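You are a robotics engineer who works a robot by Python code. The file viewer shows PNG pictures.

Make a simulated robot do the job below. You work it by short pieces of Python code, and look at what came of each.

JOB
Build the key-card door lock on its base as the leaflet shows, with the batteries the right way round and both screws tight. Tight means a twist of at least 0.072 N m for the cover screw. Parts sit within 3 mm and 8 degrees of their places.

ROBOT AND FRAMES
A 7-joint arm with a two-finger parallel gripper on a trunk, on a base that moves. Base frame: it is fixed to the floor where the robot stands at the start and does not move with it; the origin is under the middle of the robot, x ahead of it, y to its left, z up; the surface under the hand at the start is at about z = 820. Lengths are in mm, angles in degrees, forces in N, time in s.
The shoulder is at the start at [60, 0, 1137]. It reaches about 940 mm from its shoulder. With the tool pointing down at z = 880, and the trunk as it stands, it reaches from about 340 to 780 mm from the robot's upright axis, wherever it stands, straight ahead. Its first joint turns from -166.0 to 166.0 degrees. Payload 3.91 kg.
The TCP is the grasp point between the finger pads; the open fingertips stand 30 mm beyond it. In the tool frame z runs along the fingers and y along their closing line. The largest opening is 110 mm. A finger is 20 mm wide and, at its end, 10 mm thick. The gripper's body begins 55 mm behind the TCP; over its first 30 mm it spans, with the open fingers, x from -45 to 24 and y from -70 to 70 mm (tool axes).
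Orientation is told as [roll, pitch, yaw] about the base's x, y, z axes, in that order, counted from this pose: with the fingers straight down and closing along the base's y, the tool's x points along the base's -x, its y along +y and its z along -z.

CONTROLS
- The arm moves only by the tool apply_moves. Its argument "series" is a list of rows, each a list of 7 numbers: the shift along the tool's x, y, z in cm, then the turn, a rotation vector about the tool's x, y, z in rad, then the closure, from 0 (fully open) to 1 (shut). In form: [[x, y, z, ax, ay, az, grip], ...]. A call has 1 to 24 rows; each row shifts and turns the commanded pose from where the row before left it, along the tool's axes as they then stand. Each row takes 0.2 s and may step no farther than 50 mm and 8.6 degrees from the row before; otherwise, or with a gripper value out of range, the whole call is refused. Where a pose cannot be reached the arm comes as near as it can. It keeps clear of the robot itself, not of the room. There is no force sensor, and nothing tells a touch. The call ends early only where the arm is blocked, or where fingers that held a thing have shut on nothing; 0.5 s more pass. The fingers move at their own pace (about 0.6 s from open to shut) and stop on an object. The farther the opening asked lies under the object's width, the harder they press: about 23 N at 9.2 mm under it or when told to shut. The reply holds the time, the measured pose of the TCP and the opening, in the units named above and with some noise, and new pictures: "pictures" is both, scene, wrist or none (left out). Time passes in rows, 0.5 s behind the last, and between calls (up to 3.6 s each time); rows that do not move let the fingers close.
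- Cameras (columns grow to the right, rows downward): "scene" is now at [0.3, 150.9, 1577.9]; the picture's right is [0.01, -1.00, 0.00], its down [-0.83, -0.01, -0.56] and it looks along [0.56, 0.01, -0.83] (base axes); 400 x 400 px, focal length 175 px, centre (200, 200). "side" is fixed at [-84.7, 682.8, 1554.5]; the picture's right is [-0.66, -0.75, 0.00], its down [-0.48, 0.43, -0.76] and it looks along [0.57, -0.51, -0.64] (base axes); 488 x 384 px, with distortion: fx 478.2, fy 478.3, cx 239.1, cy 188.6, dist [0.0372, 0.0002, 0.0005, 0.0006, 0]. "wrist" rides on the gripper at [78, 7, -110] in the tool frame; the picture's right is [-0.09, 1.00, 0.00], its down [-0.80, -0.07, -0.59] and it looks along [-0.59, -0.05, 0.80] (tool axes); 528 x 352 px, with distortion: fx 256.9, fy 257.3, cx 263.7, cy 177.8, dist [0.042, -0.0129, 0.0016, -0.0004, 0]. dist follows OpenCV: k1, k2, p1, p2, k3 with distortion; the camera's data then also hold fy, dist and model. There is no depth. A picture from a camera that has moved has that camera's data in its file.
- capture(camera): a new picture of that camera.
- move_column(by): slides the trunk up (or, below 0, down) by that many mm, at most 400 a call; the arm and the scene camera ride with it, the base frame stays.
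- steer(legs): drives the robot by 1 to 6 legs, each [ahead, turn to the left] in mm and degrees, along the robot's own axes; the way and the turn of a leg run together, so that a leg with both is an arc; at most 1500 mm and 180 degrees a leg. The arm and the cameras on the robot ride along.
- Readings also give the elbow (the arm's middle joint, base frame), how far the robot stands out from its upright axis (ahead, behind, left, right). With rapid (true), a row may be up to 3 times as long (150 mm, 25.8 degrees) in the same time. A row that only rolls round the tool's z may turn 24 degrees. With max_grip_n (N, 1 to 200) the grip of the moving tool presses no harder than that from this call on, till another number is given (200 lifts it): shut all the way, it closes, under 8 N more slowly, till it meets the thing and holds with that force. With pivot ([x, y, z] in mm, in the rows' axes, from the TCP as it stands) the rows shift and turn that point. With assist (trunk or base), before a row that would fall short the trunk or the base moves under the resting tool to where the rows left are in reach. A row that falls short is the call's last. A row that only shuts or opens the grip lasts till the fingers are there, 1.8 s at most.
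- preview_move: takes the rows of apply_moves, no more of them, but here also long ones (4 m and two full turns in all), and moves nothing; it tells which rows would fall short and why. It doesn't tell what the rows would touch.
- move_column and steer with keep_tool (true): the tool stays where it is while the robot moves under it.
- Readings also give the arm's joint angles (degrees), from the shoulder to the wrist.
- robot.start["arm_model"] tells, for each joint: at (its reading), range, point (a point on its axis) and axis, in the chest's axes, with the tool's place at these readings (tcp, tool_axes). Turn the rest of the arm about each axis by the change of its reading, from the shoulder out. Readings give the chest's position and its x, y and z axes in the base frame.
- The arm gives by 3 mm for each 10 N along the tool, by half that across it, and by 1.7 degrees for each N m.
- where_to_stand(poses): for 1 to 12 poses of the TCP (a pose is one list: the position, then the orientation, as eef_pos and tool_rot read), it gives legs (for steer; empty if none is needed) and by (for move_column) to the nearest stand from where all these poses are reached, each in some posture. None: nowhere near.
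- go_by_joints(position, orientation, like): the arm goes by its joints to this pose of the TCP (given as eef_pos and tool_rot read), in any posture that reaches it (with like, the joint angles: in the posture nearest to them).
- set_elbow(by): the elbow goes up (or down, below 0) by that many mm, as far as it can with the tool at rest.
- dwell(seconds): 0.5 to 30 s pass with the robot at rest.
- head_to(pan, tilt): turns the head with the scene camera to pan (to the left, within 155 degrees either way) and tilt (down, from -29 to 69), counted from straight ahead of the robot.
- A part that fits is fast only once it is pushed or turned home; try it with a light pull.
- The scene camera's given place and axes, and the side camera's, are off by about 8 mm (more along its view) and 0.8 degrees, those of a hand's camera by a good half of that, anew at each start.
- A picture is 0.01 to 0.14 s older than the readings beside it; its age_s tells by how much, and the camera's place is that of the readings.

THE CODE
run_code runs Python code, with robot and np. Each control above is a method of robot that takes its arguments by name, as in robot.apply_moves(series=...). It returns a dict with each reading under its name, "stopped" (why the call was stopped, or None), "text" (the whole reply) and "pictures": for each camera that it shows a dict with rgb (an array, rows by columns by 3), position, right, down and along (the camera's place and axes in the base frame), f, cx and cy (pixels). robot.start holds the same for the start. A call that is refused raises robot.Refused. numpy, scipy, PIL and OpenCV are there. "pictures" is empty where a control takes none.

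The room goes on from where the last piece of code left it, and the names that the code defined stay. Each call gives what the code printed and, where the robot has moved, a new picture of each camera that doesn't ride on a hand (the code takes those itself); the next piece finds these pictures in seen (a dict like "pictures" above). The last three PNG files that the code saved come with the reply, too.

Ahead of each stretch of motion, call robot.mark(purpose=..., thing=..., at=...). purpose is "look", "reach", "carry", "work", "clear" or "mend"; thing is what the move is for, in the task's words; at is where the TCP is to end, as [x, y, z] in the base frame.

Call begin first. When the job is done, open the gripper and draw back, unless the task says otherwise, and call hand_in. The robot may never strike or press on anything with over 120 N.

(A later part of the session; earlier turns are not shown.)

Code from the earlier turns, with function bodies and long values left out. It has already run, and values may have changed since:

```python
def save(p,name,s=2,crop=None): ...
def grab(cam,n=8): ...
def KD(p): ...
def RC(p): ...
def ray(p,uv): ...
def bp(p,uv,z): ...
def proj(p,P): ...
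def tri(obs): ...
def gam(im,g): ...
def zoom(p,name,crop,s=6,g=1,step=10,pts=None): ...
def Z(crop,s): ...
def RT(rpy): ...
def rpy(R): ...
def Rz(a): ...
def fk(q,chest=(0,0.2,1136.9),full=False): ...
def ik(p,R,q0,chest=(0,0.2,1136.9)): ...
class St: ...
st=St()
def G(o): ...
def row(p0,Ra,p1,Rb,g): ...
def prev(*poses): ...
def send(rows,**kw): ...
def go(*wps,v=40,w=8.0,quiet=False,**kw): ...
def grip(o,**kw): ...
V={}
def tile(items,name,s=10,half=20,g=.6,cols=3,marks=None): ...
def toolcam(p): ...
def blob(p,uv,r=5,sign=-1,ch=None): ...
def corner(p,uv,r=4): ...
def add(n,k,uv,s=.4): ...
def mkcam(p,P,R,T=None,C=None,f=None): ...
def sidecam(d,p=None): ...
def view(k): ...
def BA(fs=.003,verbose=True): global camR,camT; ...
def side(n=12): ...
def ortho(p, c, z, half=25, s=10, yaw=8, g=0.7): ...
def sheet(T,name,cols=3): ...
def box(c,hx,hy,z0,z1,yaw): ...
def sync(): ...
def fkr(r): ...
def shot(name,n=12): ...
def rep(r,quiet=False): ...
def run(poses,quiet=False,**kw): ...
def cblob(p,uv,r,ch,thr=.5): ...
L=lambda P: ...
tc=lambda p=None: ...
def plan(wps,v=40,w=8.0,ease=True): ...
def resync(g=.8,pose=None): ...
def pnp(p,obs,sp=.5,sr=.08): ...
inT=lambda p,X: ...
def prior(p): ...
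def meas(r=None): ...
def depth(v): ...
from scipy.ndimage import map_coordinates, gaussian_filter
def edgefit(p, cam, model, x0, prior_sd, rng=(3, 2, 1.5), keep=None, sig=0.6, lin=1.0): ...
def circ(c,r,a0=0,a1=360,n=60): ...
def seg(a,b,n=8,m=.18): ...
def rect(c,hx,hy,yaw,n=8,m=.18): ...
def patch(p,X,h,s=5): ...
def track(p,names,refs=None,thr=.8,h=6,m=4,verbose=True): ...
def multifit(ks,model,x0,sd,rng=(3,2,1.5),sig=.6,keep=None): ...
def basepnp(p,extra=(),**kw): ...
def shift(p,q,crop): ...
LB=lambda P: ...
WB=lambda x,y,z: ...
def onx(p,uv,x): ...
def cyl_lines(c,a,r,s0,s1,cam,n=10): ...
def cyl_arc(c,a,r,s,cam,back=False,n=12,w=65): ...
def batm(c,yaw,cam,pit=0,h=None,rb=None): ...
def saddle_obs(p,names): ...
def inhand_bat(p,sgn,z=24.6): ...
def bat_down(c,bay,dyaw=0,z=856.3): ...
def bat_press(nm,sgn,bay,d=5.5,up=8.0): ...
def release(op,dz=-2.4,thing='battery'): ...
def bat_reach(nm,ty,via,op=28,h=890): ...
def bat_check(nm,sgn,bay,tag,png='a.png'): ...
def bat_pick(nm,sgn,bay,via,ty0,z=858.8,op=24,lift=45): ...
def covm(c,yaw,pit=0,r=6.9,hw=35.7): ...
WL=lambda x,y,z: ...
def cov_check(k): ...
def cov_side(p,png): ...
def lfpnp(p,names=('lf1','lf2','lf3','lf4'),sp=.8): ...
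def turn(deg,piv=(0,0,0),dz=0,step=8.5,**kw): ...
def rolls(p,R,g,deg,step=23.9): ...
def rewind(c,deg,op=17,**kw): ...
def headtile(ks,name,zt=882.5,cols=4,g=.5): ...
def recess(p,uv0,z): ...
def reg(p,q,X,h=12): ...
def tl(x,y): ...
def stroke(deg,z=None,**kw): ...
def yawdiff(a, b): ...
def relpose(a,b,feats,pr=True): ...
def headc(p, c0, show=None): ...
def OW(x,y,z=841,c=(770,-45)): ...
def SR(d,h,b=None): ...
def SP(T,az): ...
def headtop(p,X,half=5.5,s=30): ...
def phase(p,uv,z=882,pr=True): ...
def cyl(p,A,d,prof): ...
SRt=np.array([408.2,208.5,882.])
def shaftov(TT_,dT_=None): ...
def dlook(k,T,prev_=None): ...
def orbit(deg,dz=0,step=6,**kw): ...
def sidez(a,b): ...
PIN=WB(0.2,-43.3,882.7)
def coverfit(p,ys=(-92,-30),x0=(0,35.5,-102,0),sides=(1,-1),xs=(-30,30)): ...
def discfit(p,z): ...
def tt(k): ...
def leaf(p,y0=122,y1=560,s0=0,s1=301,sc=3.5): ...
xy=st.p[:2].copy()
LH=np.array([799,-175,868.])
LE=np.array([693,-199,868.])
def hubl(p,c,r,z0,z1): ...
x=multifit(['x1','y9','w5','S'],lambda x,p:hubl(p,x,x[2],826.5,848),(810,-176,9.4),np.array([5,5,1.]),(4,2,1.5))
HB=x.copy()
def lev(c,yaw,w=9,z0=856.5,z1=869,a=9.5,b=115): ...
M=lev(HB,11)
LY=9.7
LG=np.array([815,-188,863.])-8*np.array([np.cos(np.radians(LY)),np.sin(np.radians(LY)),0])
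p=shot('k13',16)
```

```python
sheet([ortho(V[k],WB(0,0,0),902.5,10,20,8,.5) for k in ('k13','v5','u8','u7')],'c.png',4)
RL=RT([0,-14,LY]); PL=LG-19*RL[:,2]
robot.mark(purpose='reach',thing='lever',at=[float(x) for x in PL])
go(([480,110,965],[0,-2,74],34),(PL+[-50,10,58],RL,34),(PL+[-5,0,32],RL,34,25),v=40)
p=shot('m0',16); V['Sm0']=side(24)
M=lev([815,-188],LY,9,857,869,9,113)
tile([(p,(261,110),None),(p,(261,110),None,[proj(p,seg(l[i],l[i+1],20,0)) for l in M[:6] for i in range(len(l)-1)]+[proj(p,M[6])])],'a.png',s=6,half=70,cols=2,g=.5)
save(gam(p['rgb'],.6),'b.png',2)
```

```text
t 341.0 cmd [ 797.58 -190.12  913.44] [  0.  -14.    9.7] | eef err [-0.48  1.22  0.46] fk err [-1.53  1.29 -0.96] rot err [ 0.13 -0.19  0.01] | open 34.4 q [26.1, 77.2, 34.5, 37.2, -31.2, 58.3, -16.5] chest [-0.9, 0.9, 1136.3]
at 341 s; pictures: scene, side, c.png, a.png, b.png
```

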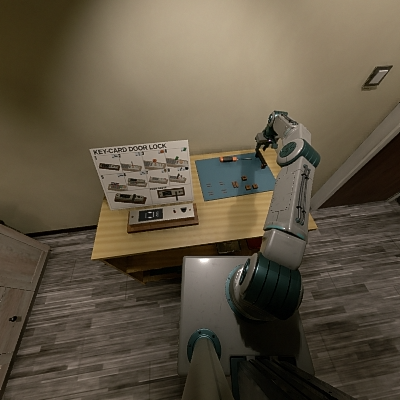

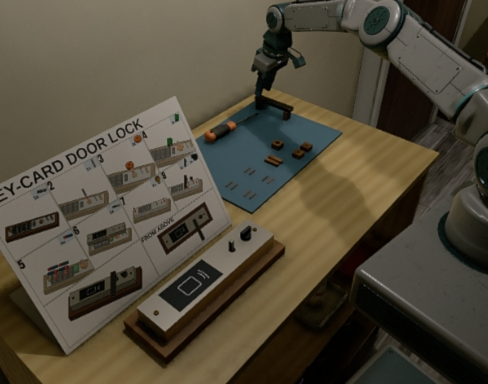

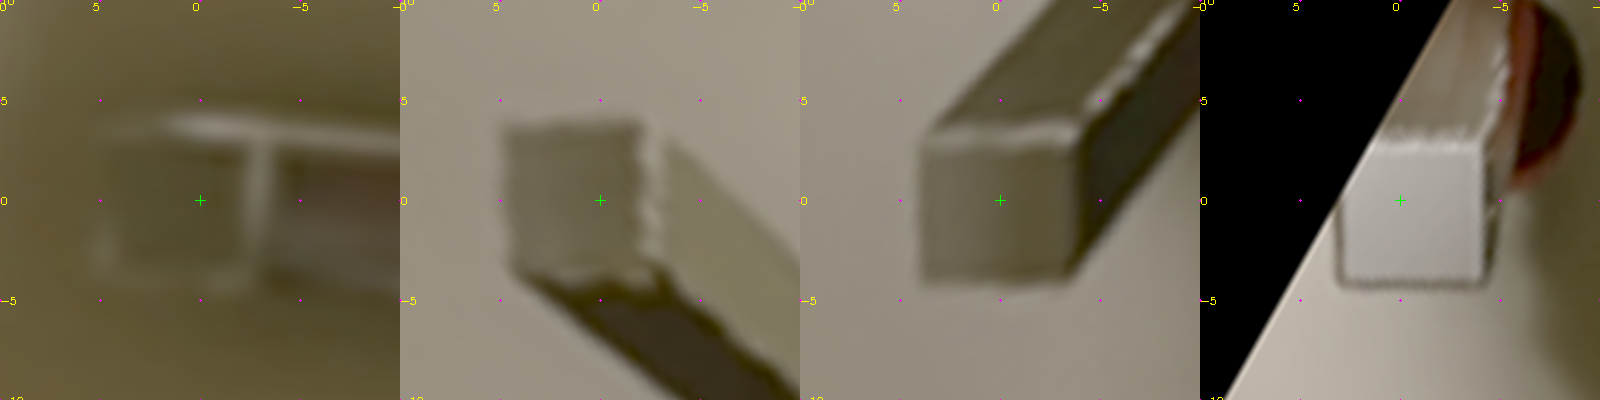

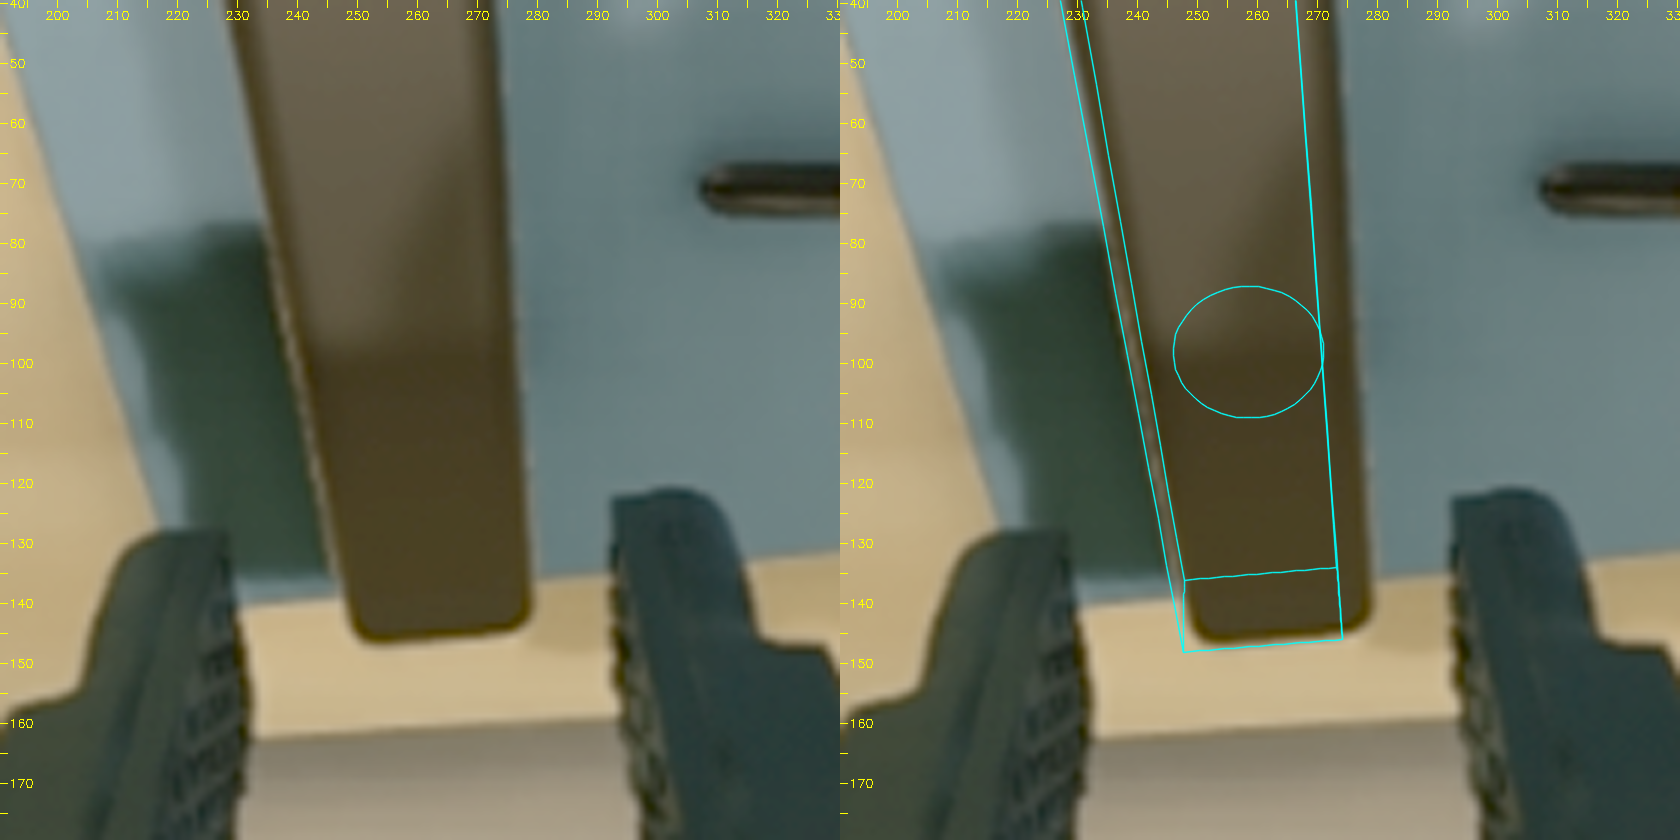

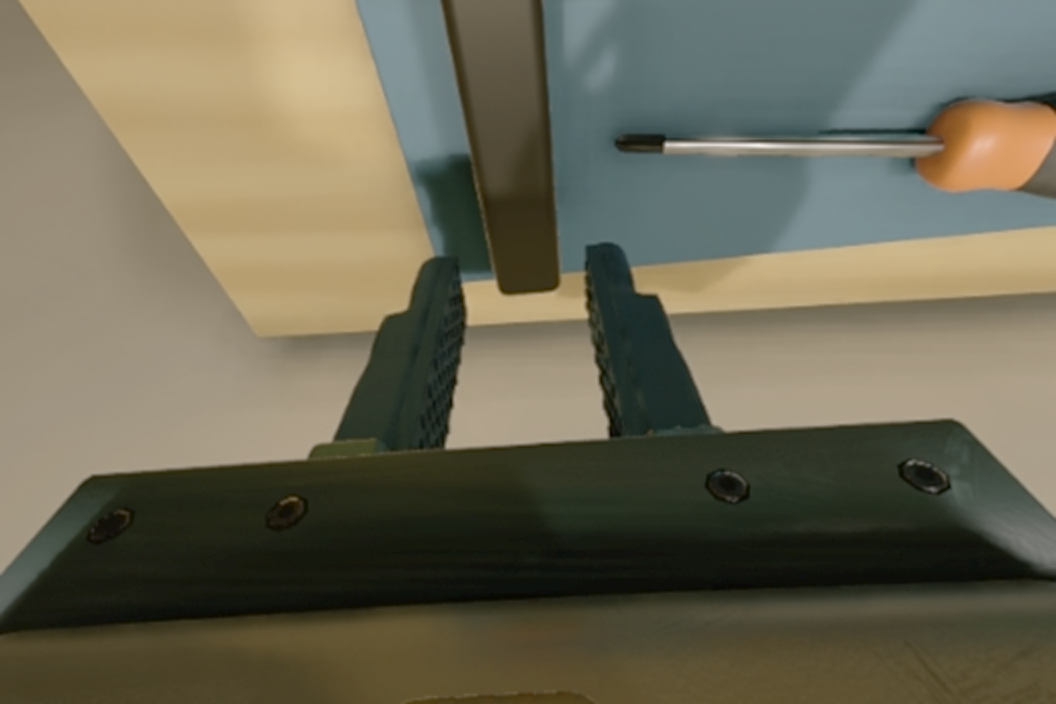

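```python
def barmodel(x,z=867.,zt=869.,back=62):
    # x: end x,y (top far edge silhouette at zt), yaw, half width
    R=Rz(x[2]); f=lambda a,b,zz:np.array([x[0],x[1],zz])+R@np.array([a,b,0.])
    return [seg(f(-back,s*x[3],z),f(-28,s*x[3],z),25,0) for s in(1,-1)]+[seg(f(0,-5,zt),f(0,5,zt),8,0)]
x,E,r=edgefit(p,p,barmodel,(822,-184.7,9.7,10.5),np.array([5,5,3,2.]),(4,2,1.5)); print(x,r); BX=x
LY=x[2]; e=np.array([np.cos(np.radians(LY)),np.sin(np.radians(LY)),0]); HUB=np.array([x[0],x[1],863.])+(1.4-x[3])*e; print('hub',HUB)
RL=RT([0,-14,LY]); PL=HUB-8*e-19*RL[:,2]
resync(.8,(p['P'],p['R']))
go((PL+[0,0,-0.8],RL,30,15))
p=shot('m1',16); x1,E,r=edgefit(p,p,lambda x:barmodel(x,back=75),BX,np.array([5,5,3,2.]),(4,2,1.5)); print(x1,r,p['P']-PL)
tile([(p,(261,130),E)],'a.png',s=5,half=90,cols=1,g=.5)
```

```text
[ 823.3  -185.18    9.39   10.72] 0.15092677631229778
hub [ 814.1 -186.7  863. ]
t 342.2 cmd [ 801.68 -188.75  880.64] [  0.   -14.     9.39] | eef err [0.92 1.25 0.66] fk err [-0.2   1.43 -0.42] rot err [ 0.13 -0.2   0.33] | open 29.9 q [24.4, 81.8, 34.0, 32.0, -31.0, 58.1, -17.9] chest [-0.9, 0.9, 1136.3]
[ 822.92 -183.42   10.65   10.6 ] 0.1604070608844333 [ 0.38  0.89 -0.91]
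at 342 s; pictures: scene, side, a.png
```

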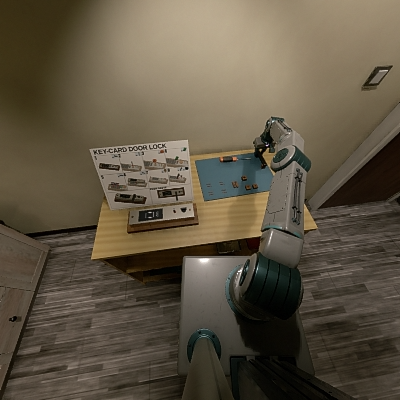

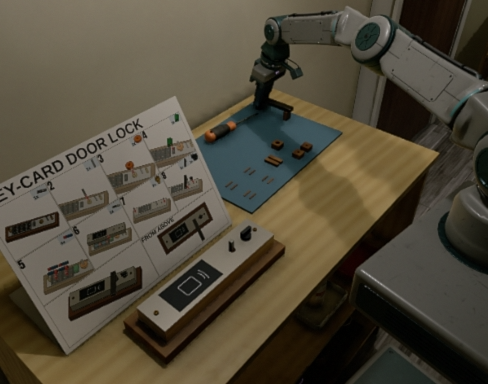

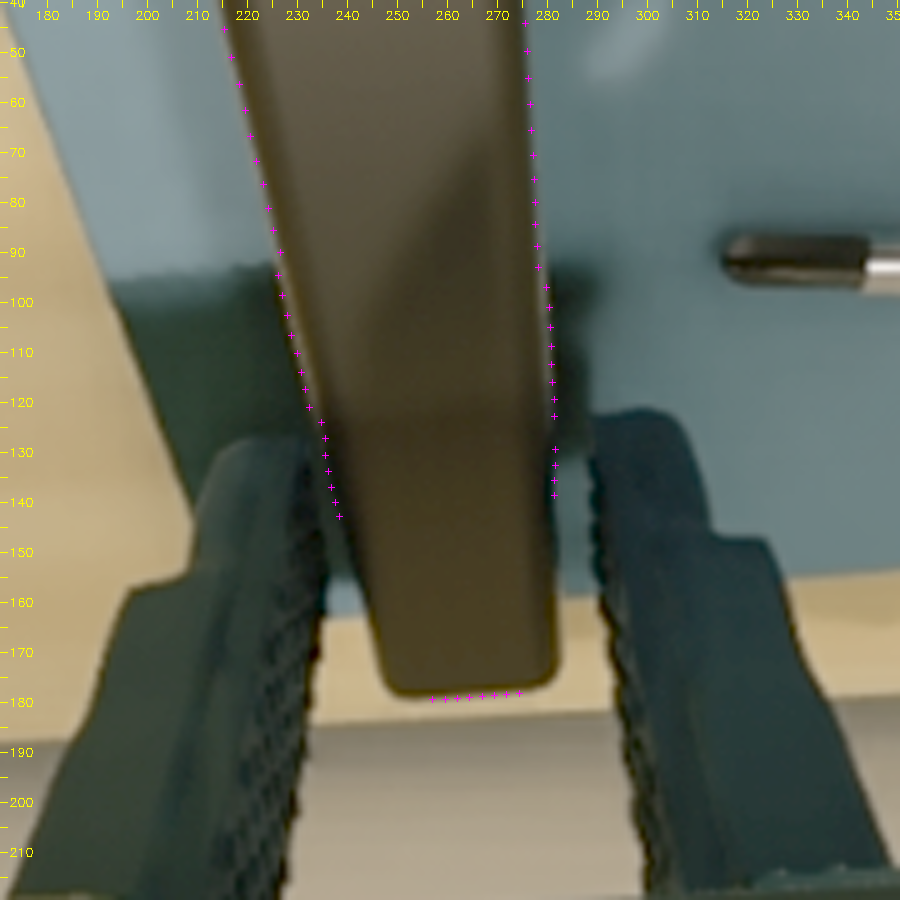

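```python
grip(0); p=shot('m2',24); V['Sm2']=side(16)
RP=RT([0,-14,8.5]); e8=Rz(8.5)@np.array([1.,0,0]); PSEAT=WB(0,0,877.8+36.5)-8*e8-19*RP[:,2]
robot.mark(purpose='carry',thing='lever',at=[float(x) for x in PSEAT])
go((st.p+[-2,0,14],None,None,12),(st.p+[-22,10,50],None,None,24))
p=shot('m3',24); V['Sm3']=side(16)
tile([(V[k],(261,110)) for k in ('m2','m3')],'a.png',s=4,half=105,cols=2,g=.5)
tile([(V['S'+k],(275,90)) for k in ('m2','m3')],'b.png',s=10,half=35,cols=2,g=.5)
```

```text
t 342.8 cmd [ 801.68 -188.75  880.64] [  0.   -14.     9.39] | eef err [0.92 1.45 0.26] fk err [-0.44  1.21 -1.13] rot err [ 0.16 -0.18 -0.15] | open 21.5 q [24.4, 81.8, 33.9, 32.1, -31.0, 58.0, -17.3] chest [-0.9, 0.9, 1136.3]
t 344.4 cmd [ 779.68 -178.75  930.64] [  0.   -14.     9.39] | eef err [ 1.12 -0.75 -0.34] fk err [ 0.21 -1.86 -0.58] rot err [ 0.13  0.11 -0.18] | open 21.3 q [28.8, 71.5, 35.3, 48.2, -32.9, 54.9, -11.9] chest [0.1, 0.0, 1137.2]
at 344 s; pictures: scene, side, a.png, b.png
```

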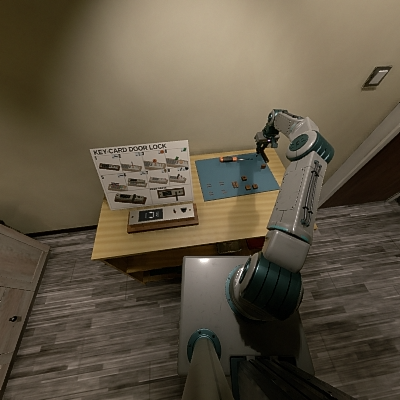

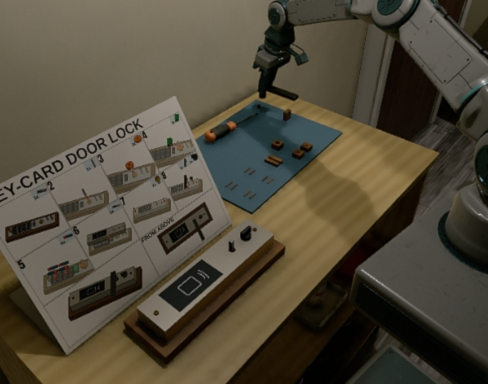

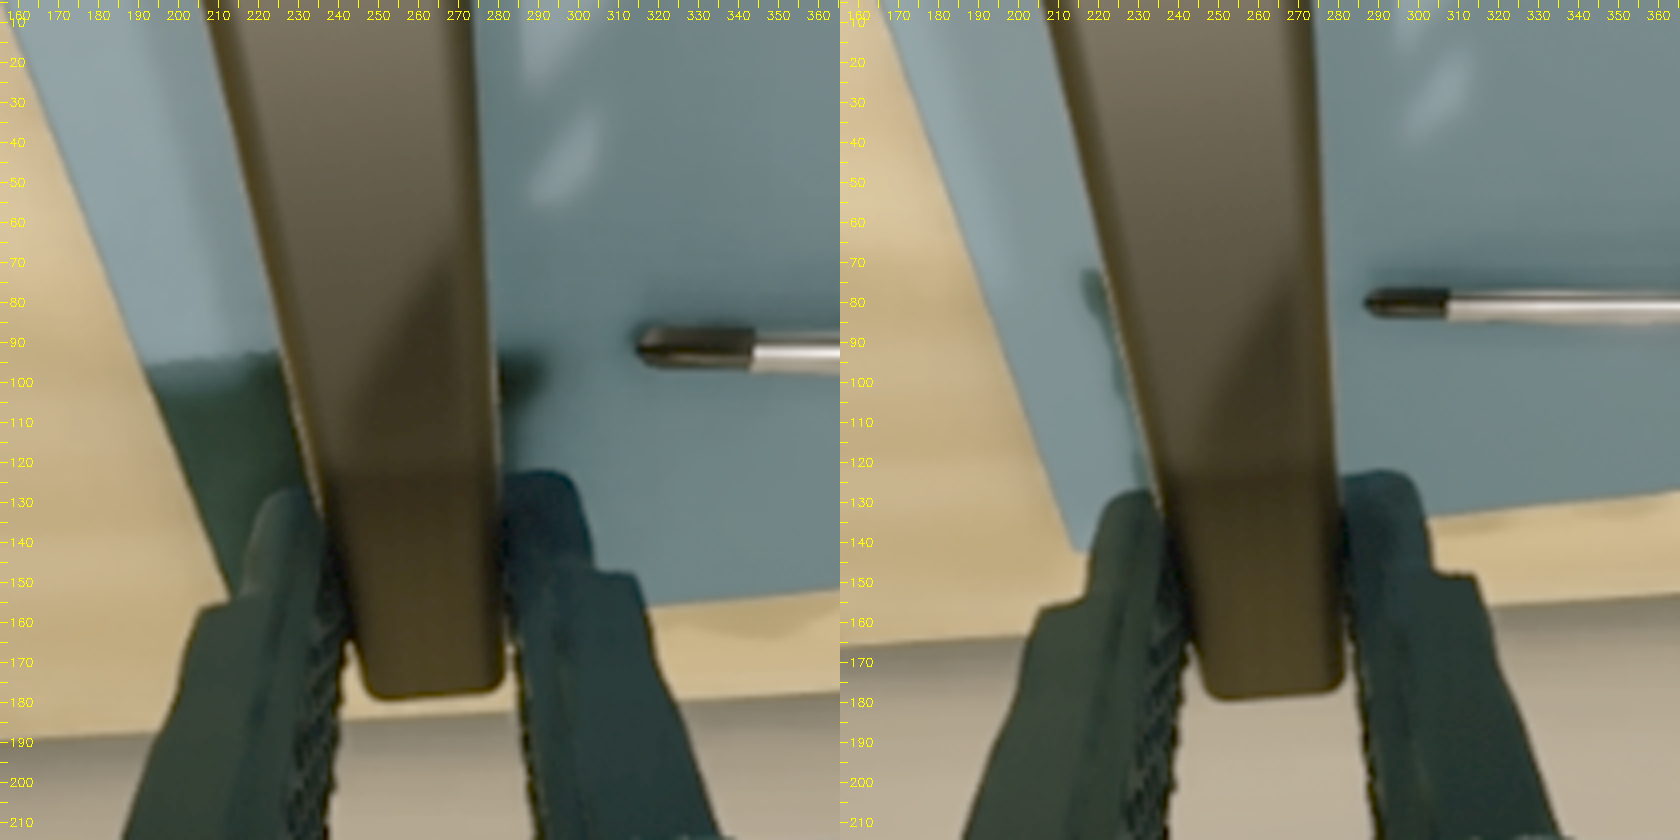

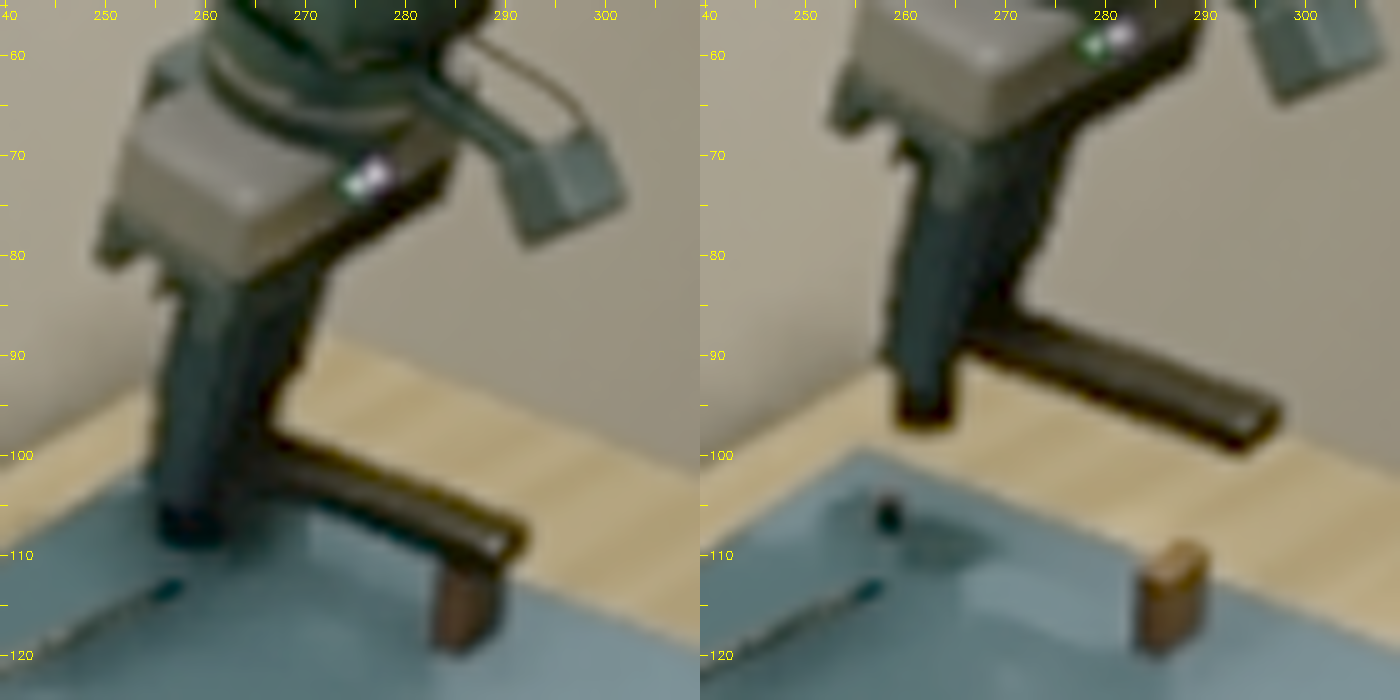

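```python
p=V['m2']; x2,E,r=edgefit(p,p,lambda x:barmodel(x,back=85),x1,np.array([5,5,3,2.]),(3,2,1.5),keep=lambda U:(U[:,1]<88)|(U[:,1]>170)); print(x2)
e=Rz(x2[2])@np.array([1.,0,0]); HBw=np.array([x2[0],x2[1],826.5])-9.2*e; HT=inT(p,HBw); RLT=p['R'].T@Rz(x2[2]); print('hub bottom in tool',HT,'lever axes in tool',RLT.round(4))
RP=Rz(8.6)@RLT.T; print(rpy(RP))
def LP(z,dx=0,dy=0): return WB(dx,dy,z)-RP@HT
W=[(np.array([640,-70,975.]),RP),(np.array([470,150,992.]),RP),(LP(930,4,-14),RP),(LP(913),RP)]
print(prev(*W))
go(*[(a,b,None) for a,b in W[:3]],(W[3][0],RP,None,12),v=36)
p=shot('m4',24); S=V['Sm4']=side(32); hb=p['P']+p['R']@HT; print('hub local',LB(hb))
zoom(p,'a.png',(60,0,460,230),3.5,.55,20,pts=[proj(p,WB(0,0,902.5)),proj(p,SRt),proj(p,PIN+[0,0,16.6])]) if False else None
tile([(p,(261,115),[proj(p,WB(0,0,902.5)),proj(p,WB(0,-71.4,882)),proj(p,PIN+[0,0,16.6])])],'a.png',s=4,half=140,cols=1,g=.55)
tile([(S,(233,236)),(S,(233,236),[proj(S,WB(0,0,902.5))],[proj(S,circ(hb,10.6))]),(S,(262,108))],'b.png',s=14,half=20,cols=3,g=.5)
```

```text
[ 822.38 -184.35    9.58   10.55]
hub bottom in tool [ 1.9   0.03 54.35] lever axes in tool [[-0.97  0.01 -0.25]
 [ 0.01  1.    0.  ]
 [ 0.25  0.   -0.97]]
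[  0.13 -14.2    8.23]
every row is in reach
t 349.1 cmd [387.02 277.18 966.15] [  0.13 -14.2    8.23] | eef err [-0.02  0.52  0.35] fk err [1.23 0.67 0.02] rot err [ 0.24  0.03 -0.13] | open 21.3 q [-31.8, 26.5, 14.3, 128.1, -46.3, 20.1, 78.9] chest [0.8, -0.0, 1137.0]
hub local [  0.93   0.6  912.93]
at 349 s; pictures: scene, side, a.png, b.png
```

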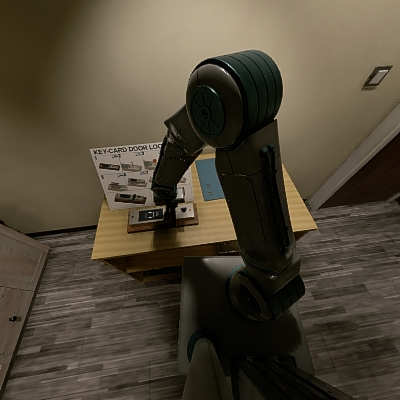

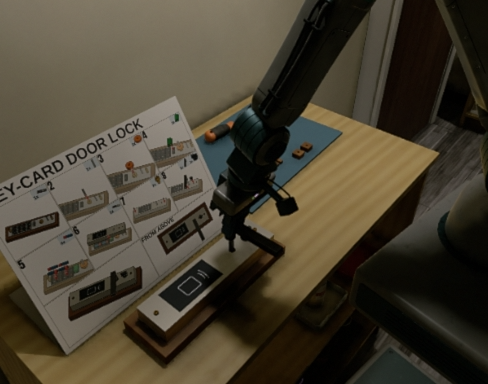

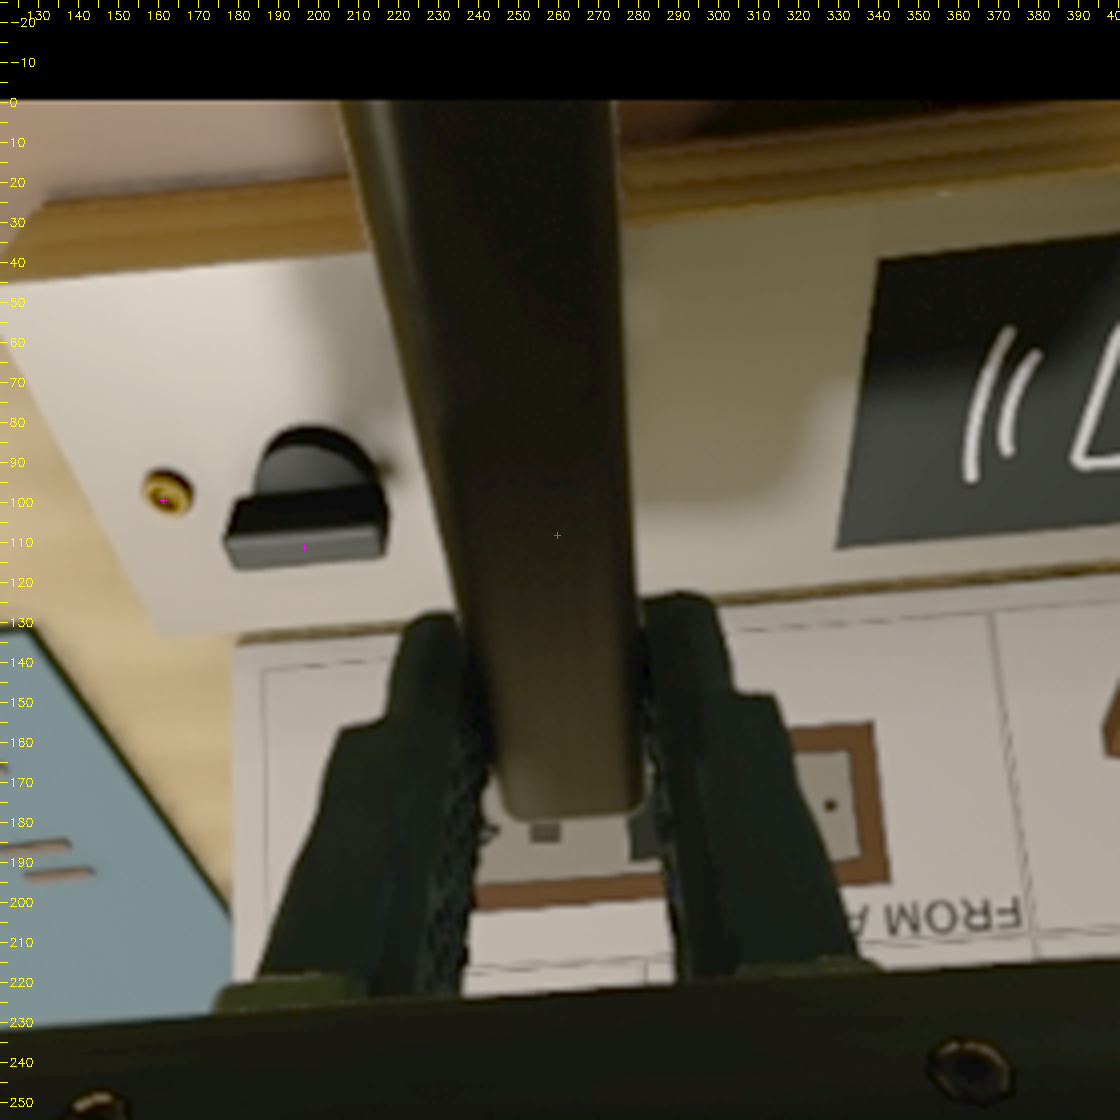

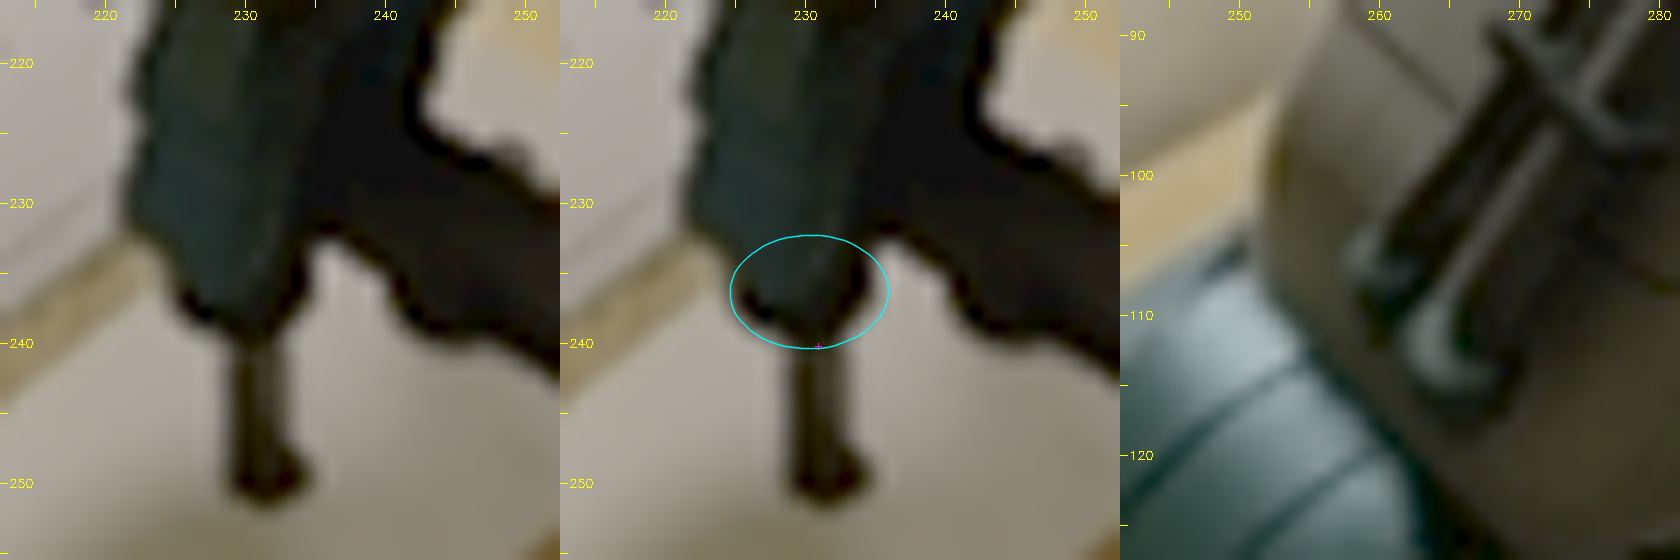

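```python
def edges(S,v,u0,u1,gm=2.2):
    g=(S['rgb'].astype(np.float32).mean(2)/255)**gm; us=np.arange(u0,u1,.05); pr=map_coordinates(g,[us*0+v,us],order=3); d=np.gradient(pr); return us[d.argmin()],us[d.argmax()]
for k in ('Sm0','Sm4'):
    print(k,[(v,np.round(edges(V[k],v,226,236),2).tolist(),round(np.mean(edges(V[k],v,226,236)),2)) for v in (242,243,244,245)])
print('hub',[(v,np.round(edges(S,v,222,237.5),2).tolist(),round(np.mean(edges(S,v,222,237.5)),2)) for v in (235,236,237,238)])
print('axis',[proj(S,WB(0,0,z)) for z in (890,902.5,913)],'per mm x,y',proj(S,WB(1,0,913))-proj(S,WB(0,0,913)),proj(S,WB(0,1,913))-proj(S,WB(0,0,913)))
def lockfit(p):
    # shift (x,y,z,yaw) of the lock in this view, from cover edges, end edge, screw and thumb-turn
    def model(x):
        R=Rz(8+x[3]); O_=WB(x[0],x[1],877.8+x[2]); f=lambda a,b,c=0:O_+R@np.array([a,b,c*1.])
        return [seg(f(-36.3,-82),f(-36.3,-36),20,0),seg(f(-36.3,22),f(-36.3,80),20,0),seg(f(-30,-87.9),f(25,-87.9),20,0),seg(f(35.7,-62),f(35.7,-42),10,0),seg(f(35.7,42),f(35.7,100),20,0)]
    return edgefit(p,p,model,(0,0,0,0),np.array([3,3,2,1.]),(2.5,1.5,1.2))
p=V['m4']; x,E,r=lockfit(p); print(x,r)
sheet([ortho(p,WB(0,-71.4,0),882,8,25,8,.6),ortho(p,PIN,899,(8,16),25,8,.6)[:,:400],ortho(p,PIN,899,(8,16),25,8,.6)[:,400:]],'b.png',3)
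tile([(p,(261,100),E)],'a.png',s=3,half=160,cols=1,g=.55)
tile([(V[k],(261,110)) for k in ('m2','m4')],'c.png',s=4,half=105,cols=2,g=.5)
print(shift(V['m3'],V['m4'],(246,168,282,182)))
```

```text
Sm0 [(242, [227.7, 233.6], np.float64(230.65)), (243, [227.75, 233.6], np.float64(230.68)), (244, [227.95, 233.6], np.float64(230.78)), (245, [228.0, 233.6], np.float64(230.8))]
Sm4 [(242, [227.75, 233.55], np.float64(230.65)), (243, [227.75, 233.6], np.float64(230.68)), (244, [227.95, 233.55], np.float64(230.75)), (245, [227.95, 233.6], np.float64(230.78))]
hub [(235, [237.0, 235.45], np.float64(236.23)), (236, [223.8, 235.5], np.float64(229.65)), (237, [223.9, 235.45], np.float64(229.68)), (238, [224.45, 234.75], np.float64(229.6))]
axis [array([230.99, 244.85]), array([230.93, 240.27]), array([230.88, 236.36])] per mm x,y [-0.4  -0.25] [-0.35  0.29]
[-0.42  0.97  0.21 -0.27] 0.0884643022456739
[-0.46 -0.24]
at 349 s; pictures: b.png, a.png, c.png
```

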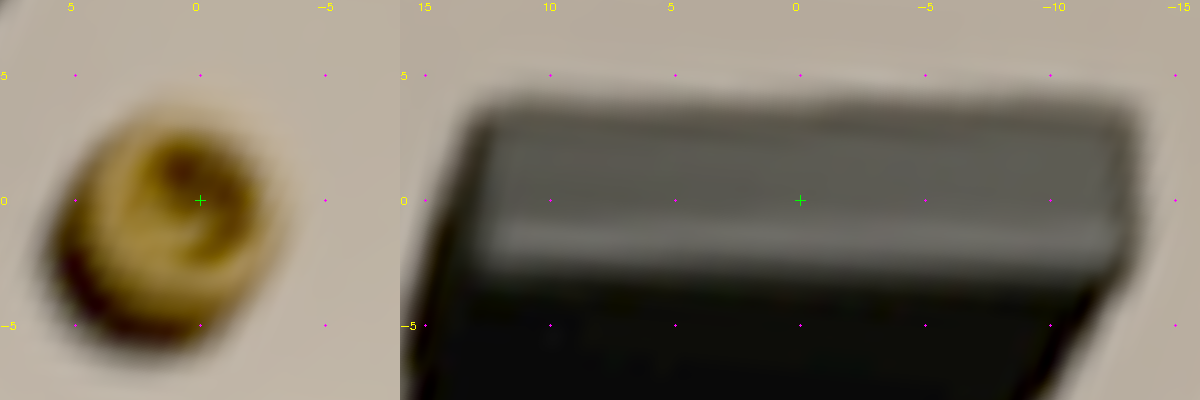

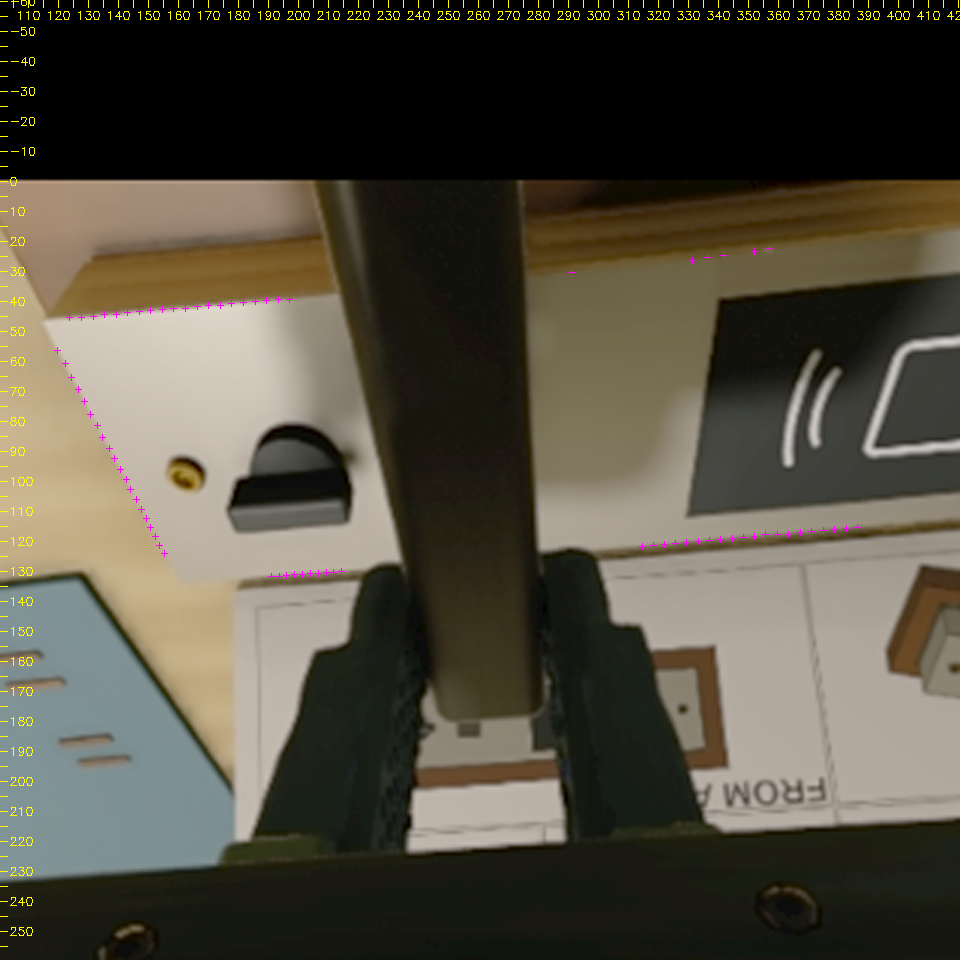

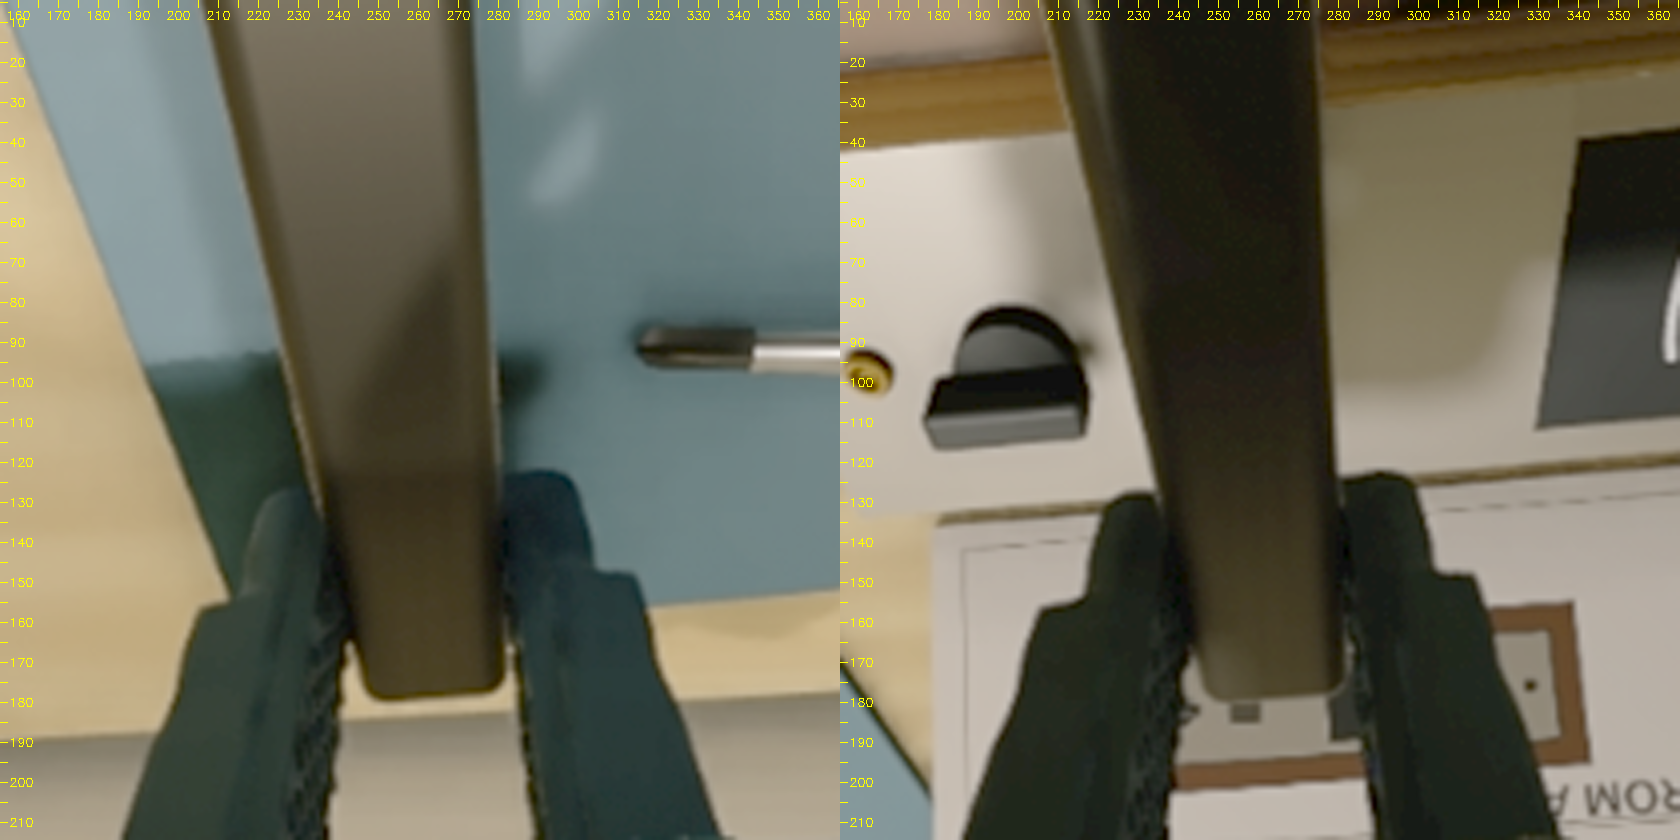

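```python
go((st.p+Rz(8)@np.array([-2.2,0.05,-8.0]),None,None,4.5))
p=shot('m5',24); S=V['Sm5']=side(32); print('hub local',LB(p['P']+p['R']@HT),'lock',lockfit(p)[0])
print('hub',[(v,np.round(edges(S,v,222,238),2).tolist(),round(np.mean(edges(S,v,222,238)),2)) for v in (238,239,240,241,242)])
tile([(V['Sm4'],(233,238)),(S,(233,238))],'b.png',s=14,half=20,cols=2,g=.5)
fm=[((162,97),9,881),((120,46),7,877.8),((341,41),8,877.8),((332,109),8,877.8),((370,75),20,877.8),((181,112),8,898),((199,85),9,880),((127,133),8,826.5),((183,139),8,826),((366,130),7,828),((337,158),8,850),((340,192),8,885),((360,203),14,900),((130,190),14,829)]
d,c=relpose(V['m4'],p,fm,False); print('hub moved',Rz(-8)@(d[:3]+np.cross(np.radians(d[3:]),V['m4']['R']@HT)))
```

```text
t 350.1 cmd [384.84 276.93 958.15] [  0.13 -14.2    8.23] | eef err [-1.54  1.17 -0.45] fk err [1.02 0.1  0.02] rot err [ 0.25  0.04 -0.19] | open 21.3 q [-33.5, 27.3, 12.5, 128.6, -47.9, 18.7, 81.0] chest [0.8, -0.0, 1137.0]
hub local [ -2.16   0.55 904.97] lock [-0.54  0.81 -0.49 -0.32]
hub [(238, [224.65, 236.55], np.float64(230.6)), (239, [224.9, 236.8], np.float64(230.85)), (240, [225.15, 236.65], np.float64(230.9)), (241, [225.45, 236.45], np.float64(230.95)), (242, [225.7, 235.85], np.float64(230.78))]
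hub moved [-2.68 -0.18 -7.84]
at 350 s; pictures: scene, side, b.png
```

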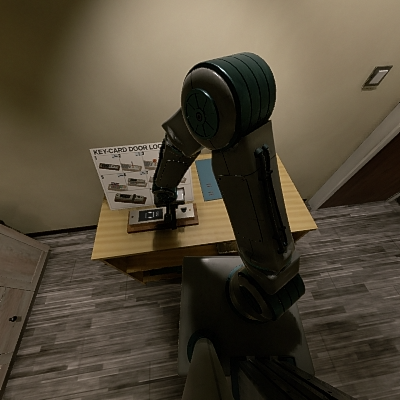

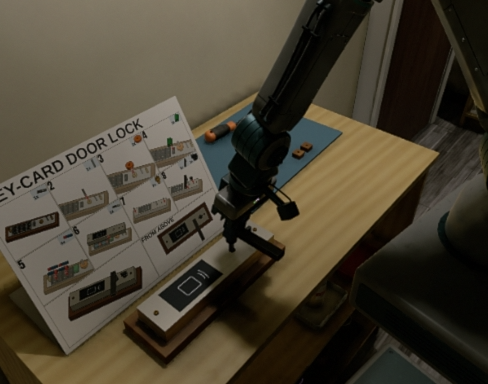

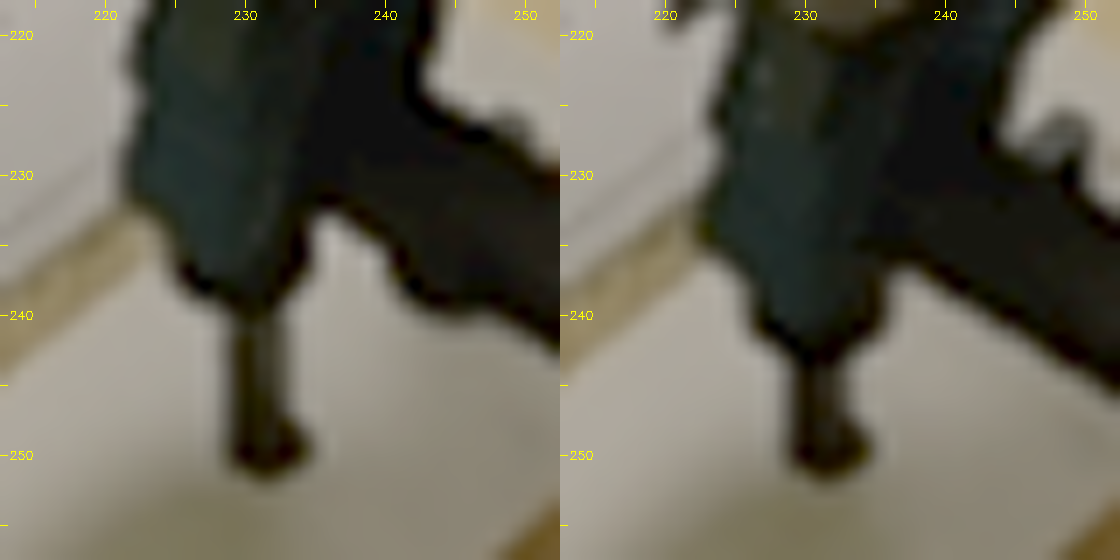

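```python
q=st.p+Rz(8)@np.array([0.7,0.15,0])
run([(q+[0,0,z],st.R,1.) for z in (-1.5,-4.5,-8.5)])
p=shot('m6',24); S=V['Sm6']=side(16); print('hub local',LB(p['P']+p['R']@HT),'cmd',LB(st.p+st.R@HT),'lock',lockfit(p)[0])
tile([(V['Sm5'],(243,238)),(S,(243,238))],'b.png',s=9,half=42,cols=2,g=.5)
tile([(V[k],(261,110)) for k in ('m5','m6')],'c.png',s=4,half=105,cols=2,g=.5)
```

```text
t 351.0 cmd [385.51 277.17 949.65] [  0.13 -14.2    8.23] | eef err [0.29 0.63 0.65] fk err [ 0.82  0.02 -0.52] rot err [ 0.25  0.12 -0.16] | open 21.3 q [-35.0, 28.5, 10.7, 128.6, -49.4, 17.3, 82.6] chest [0.9, 0.1, 1137.0]
hub local [ -1.41   0.55 896.07] cmd [ -1.5   0.2 896.5] lock [-0.09  0.62 -1.32 -0.35]
at 351 s; pictures: scene, side, b.png, c.png
```

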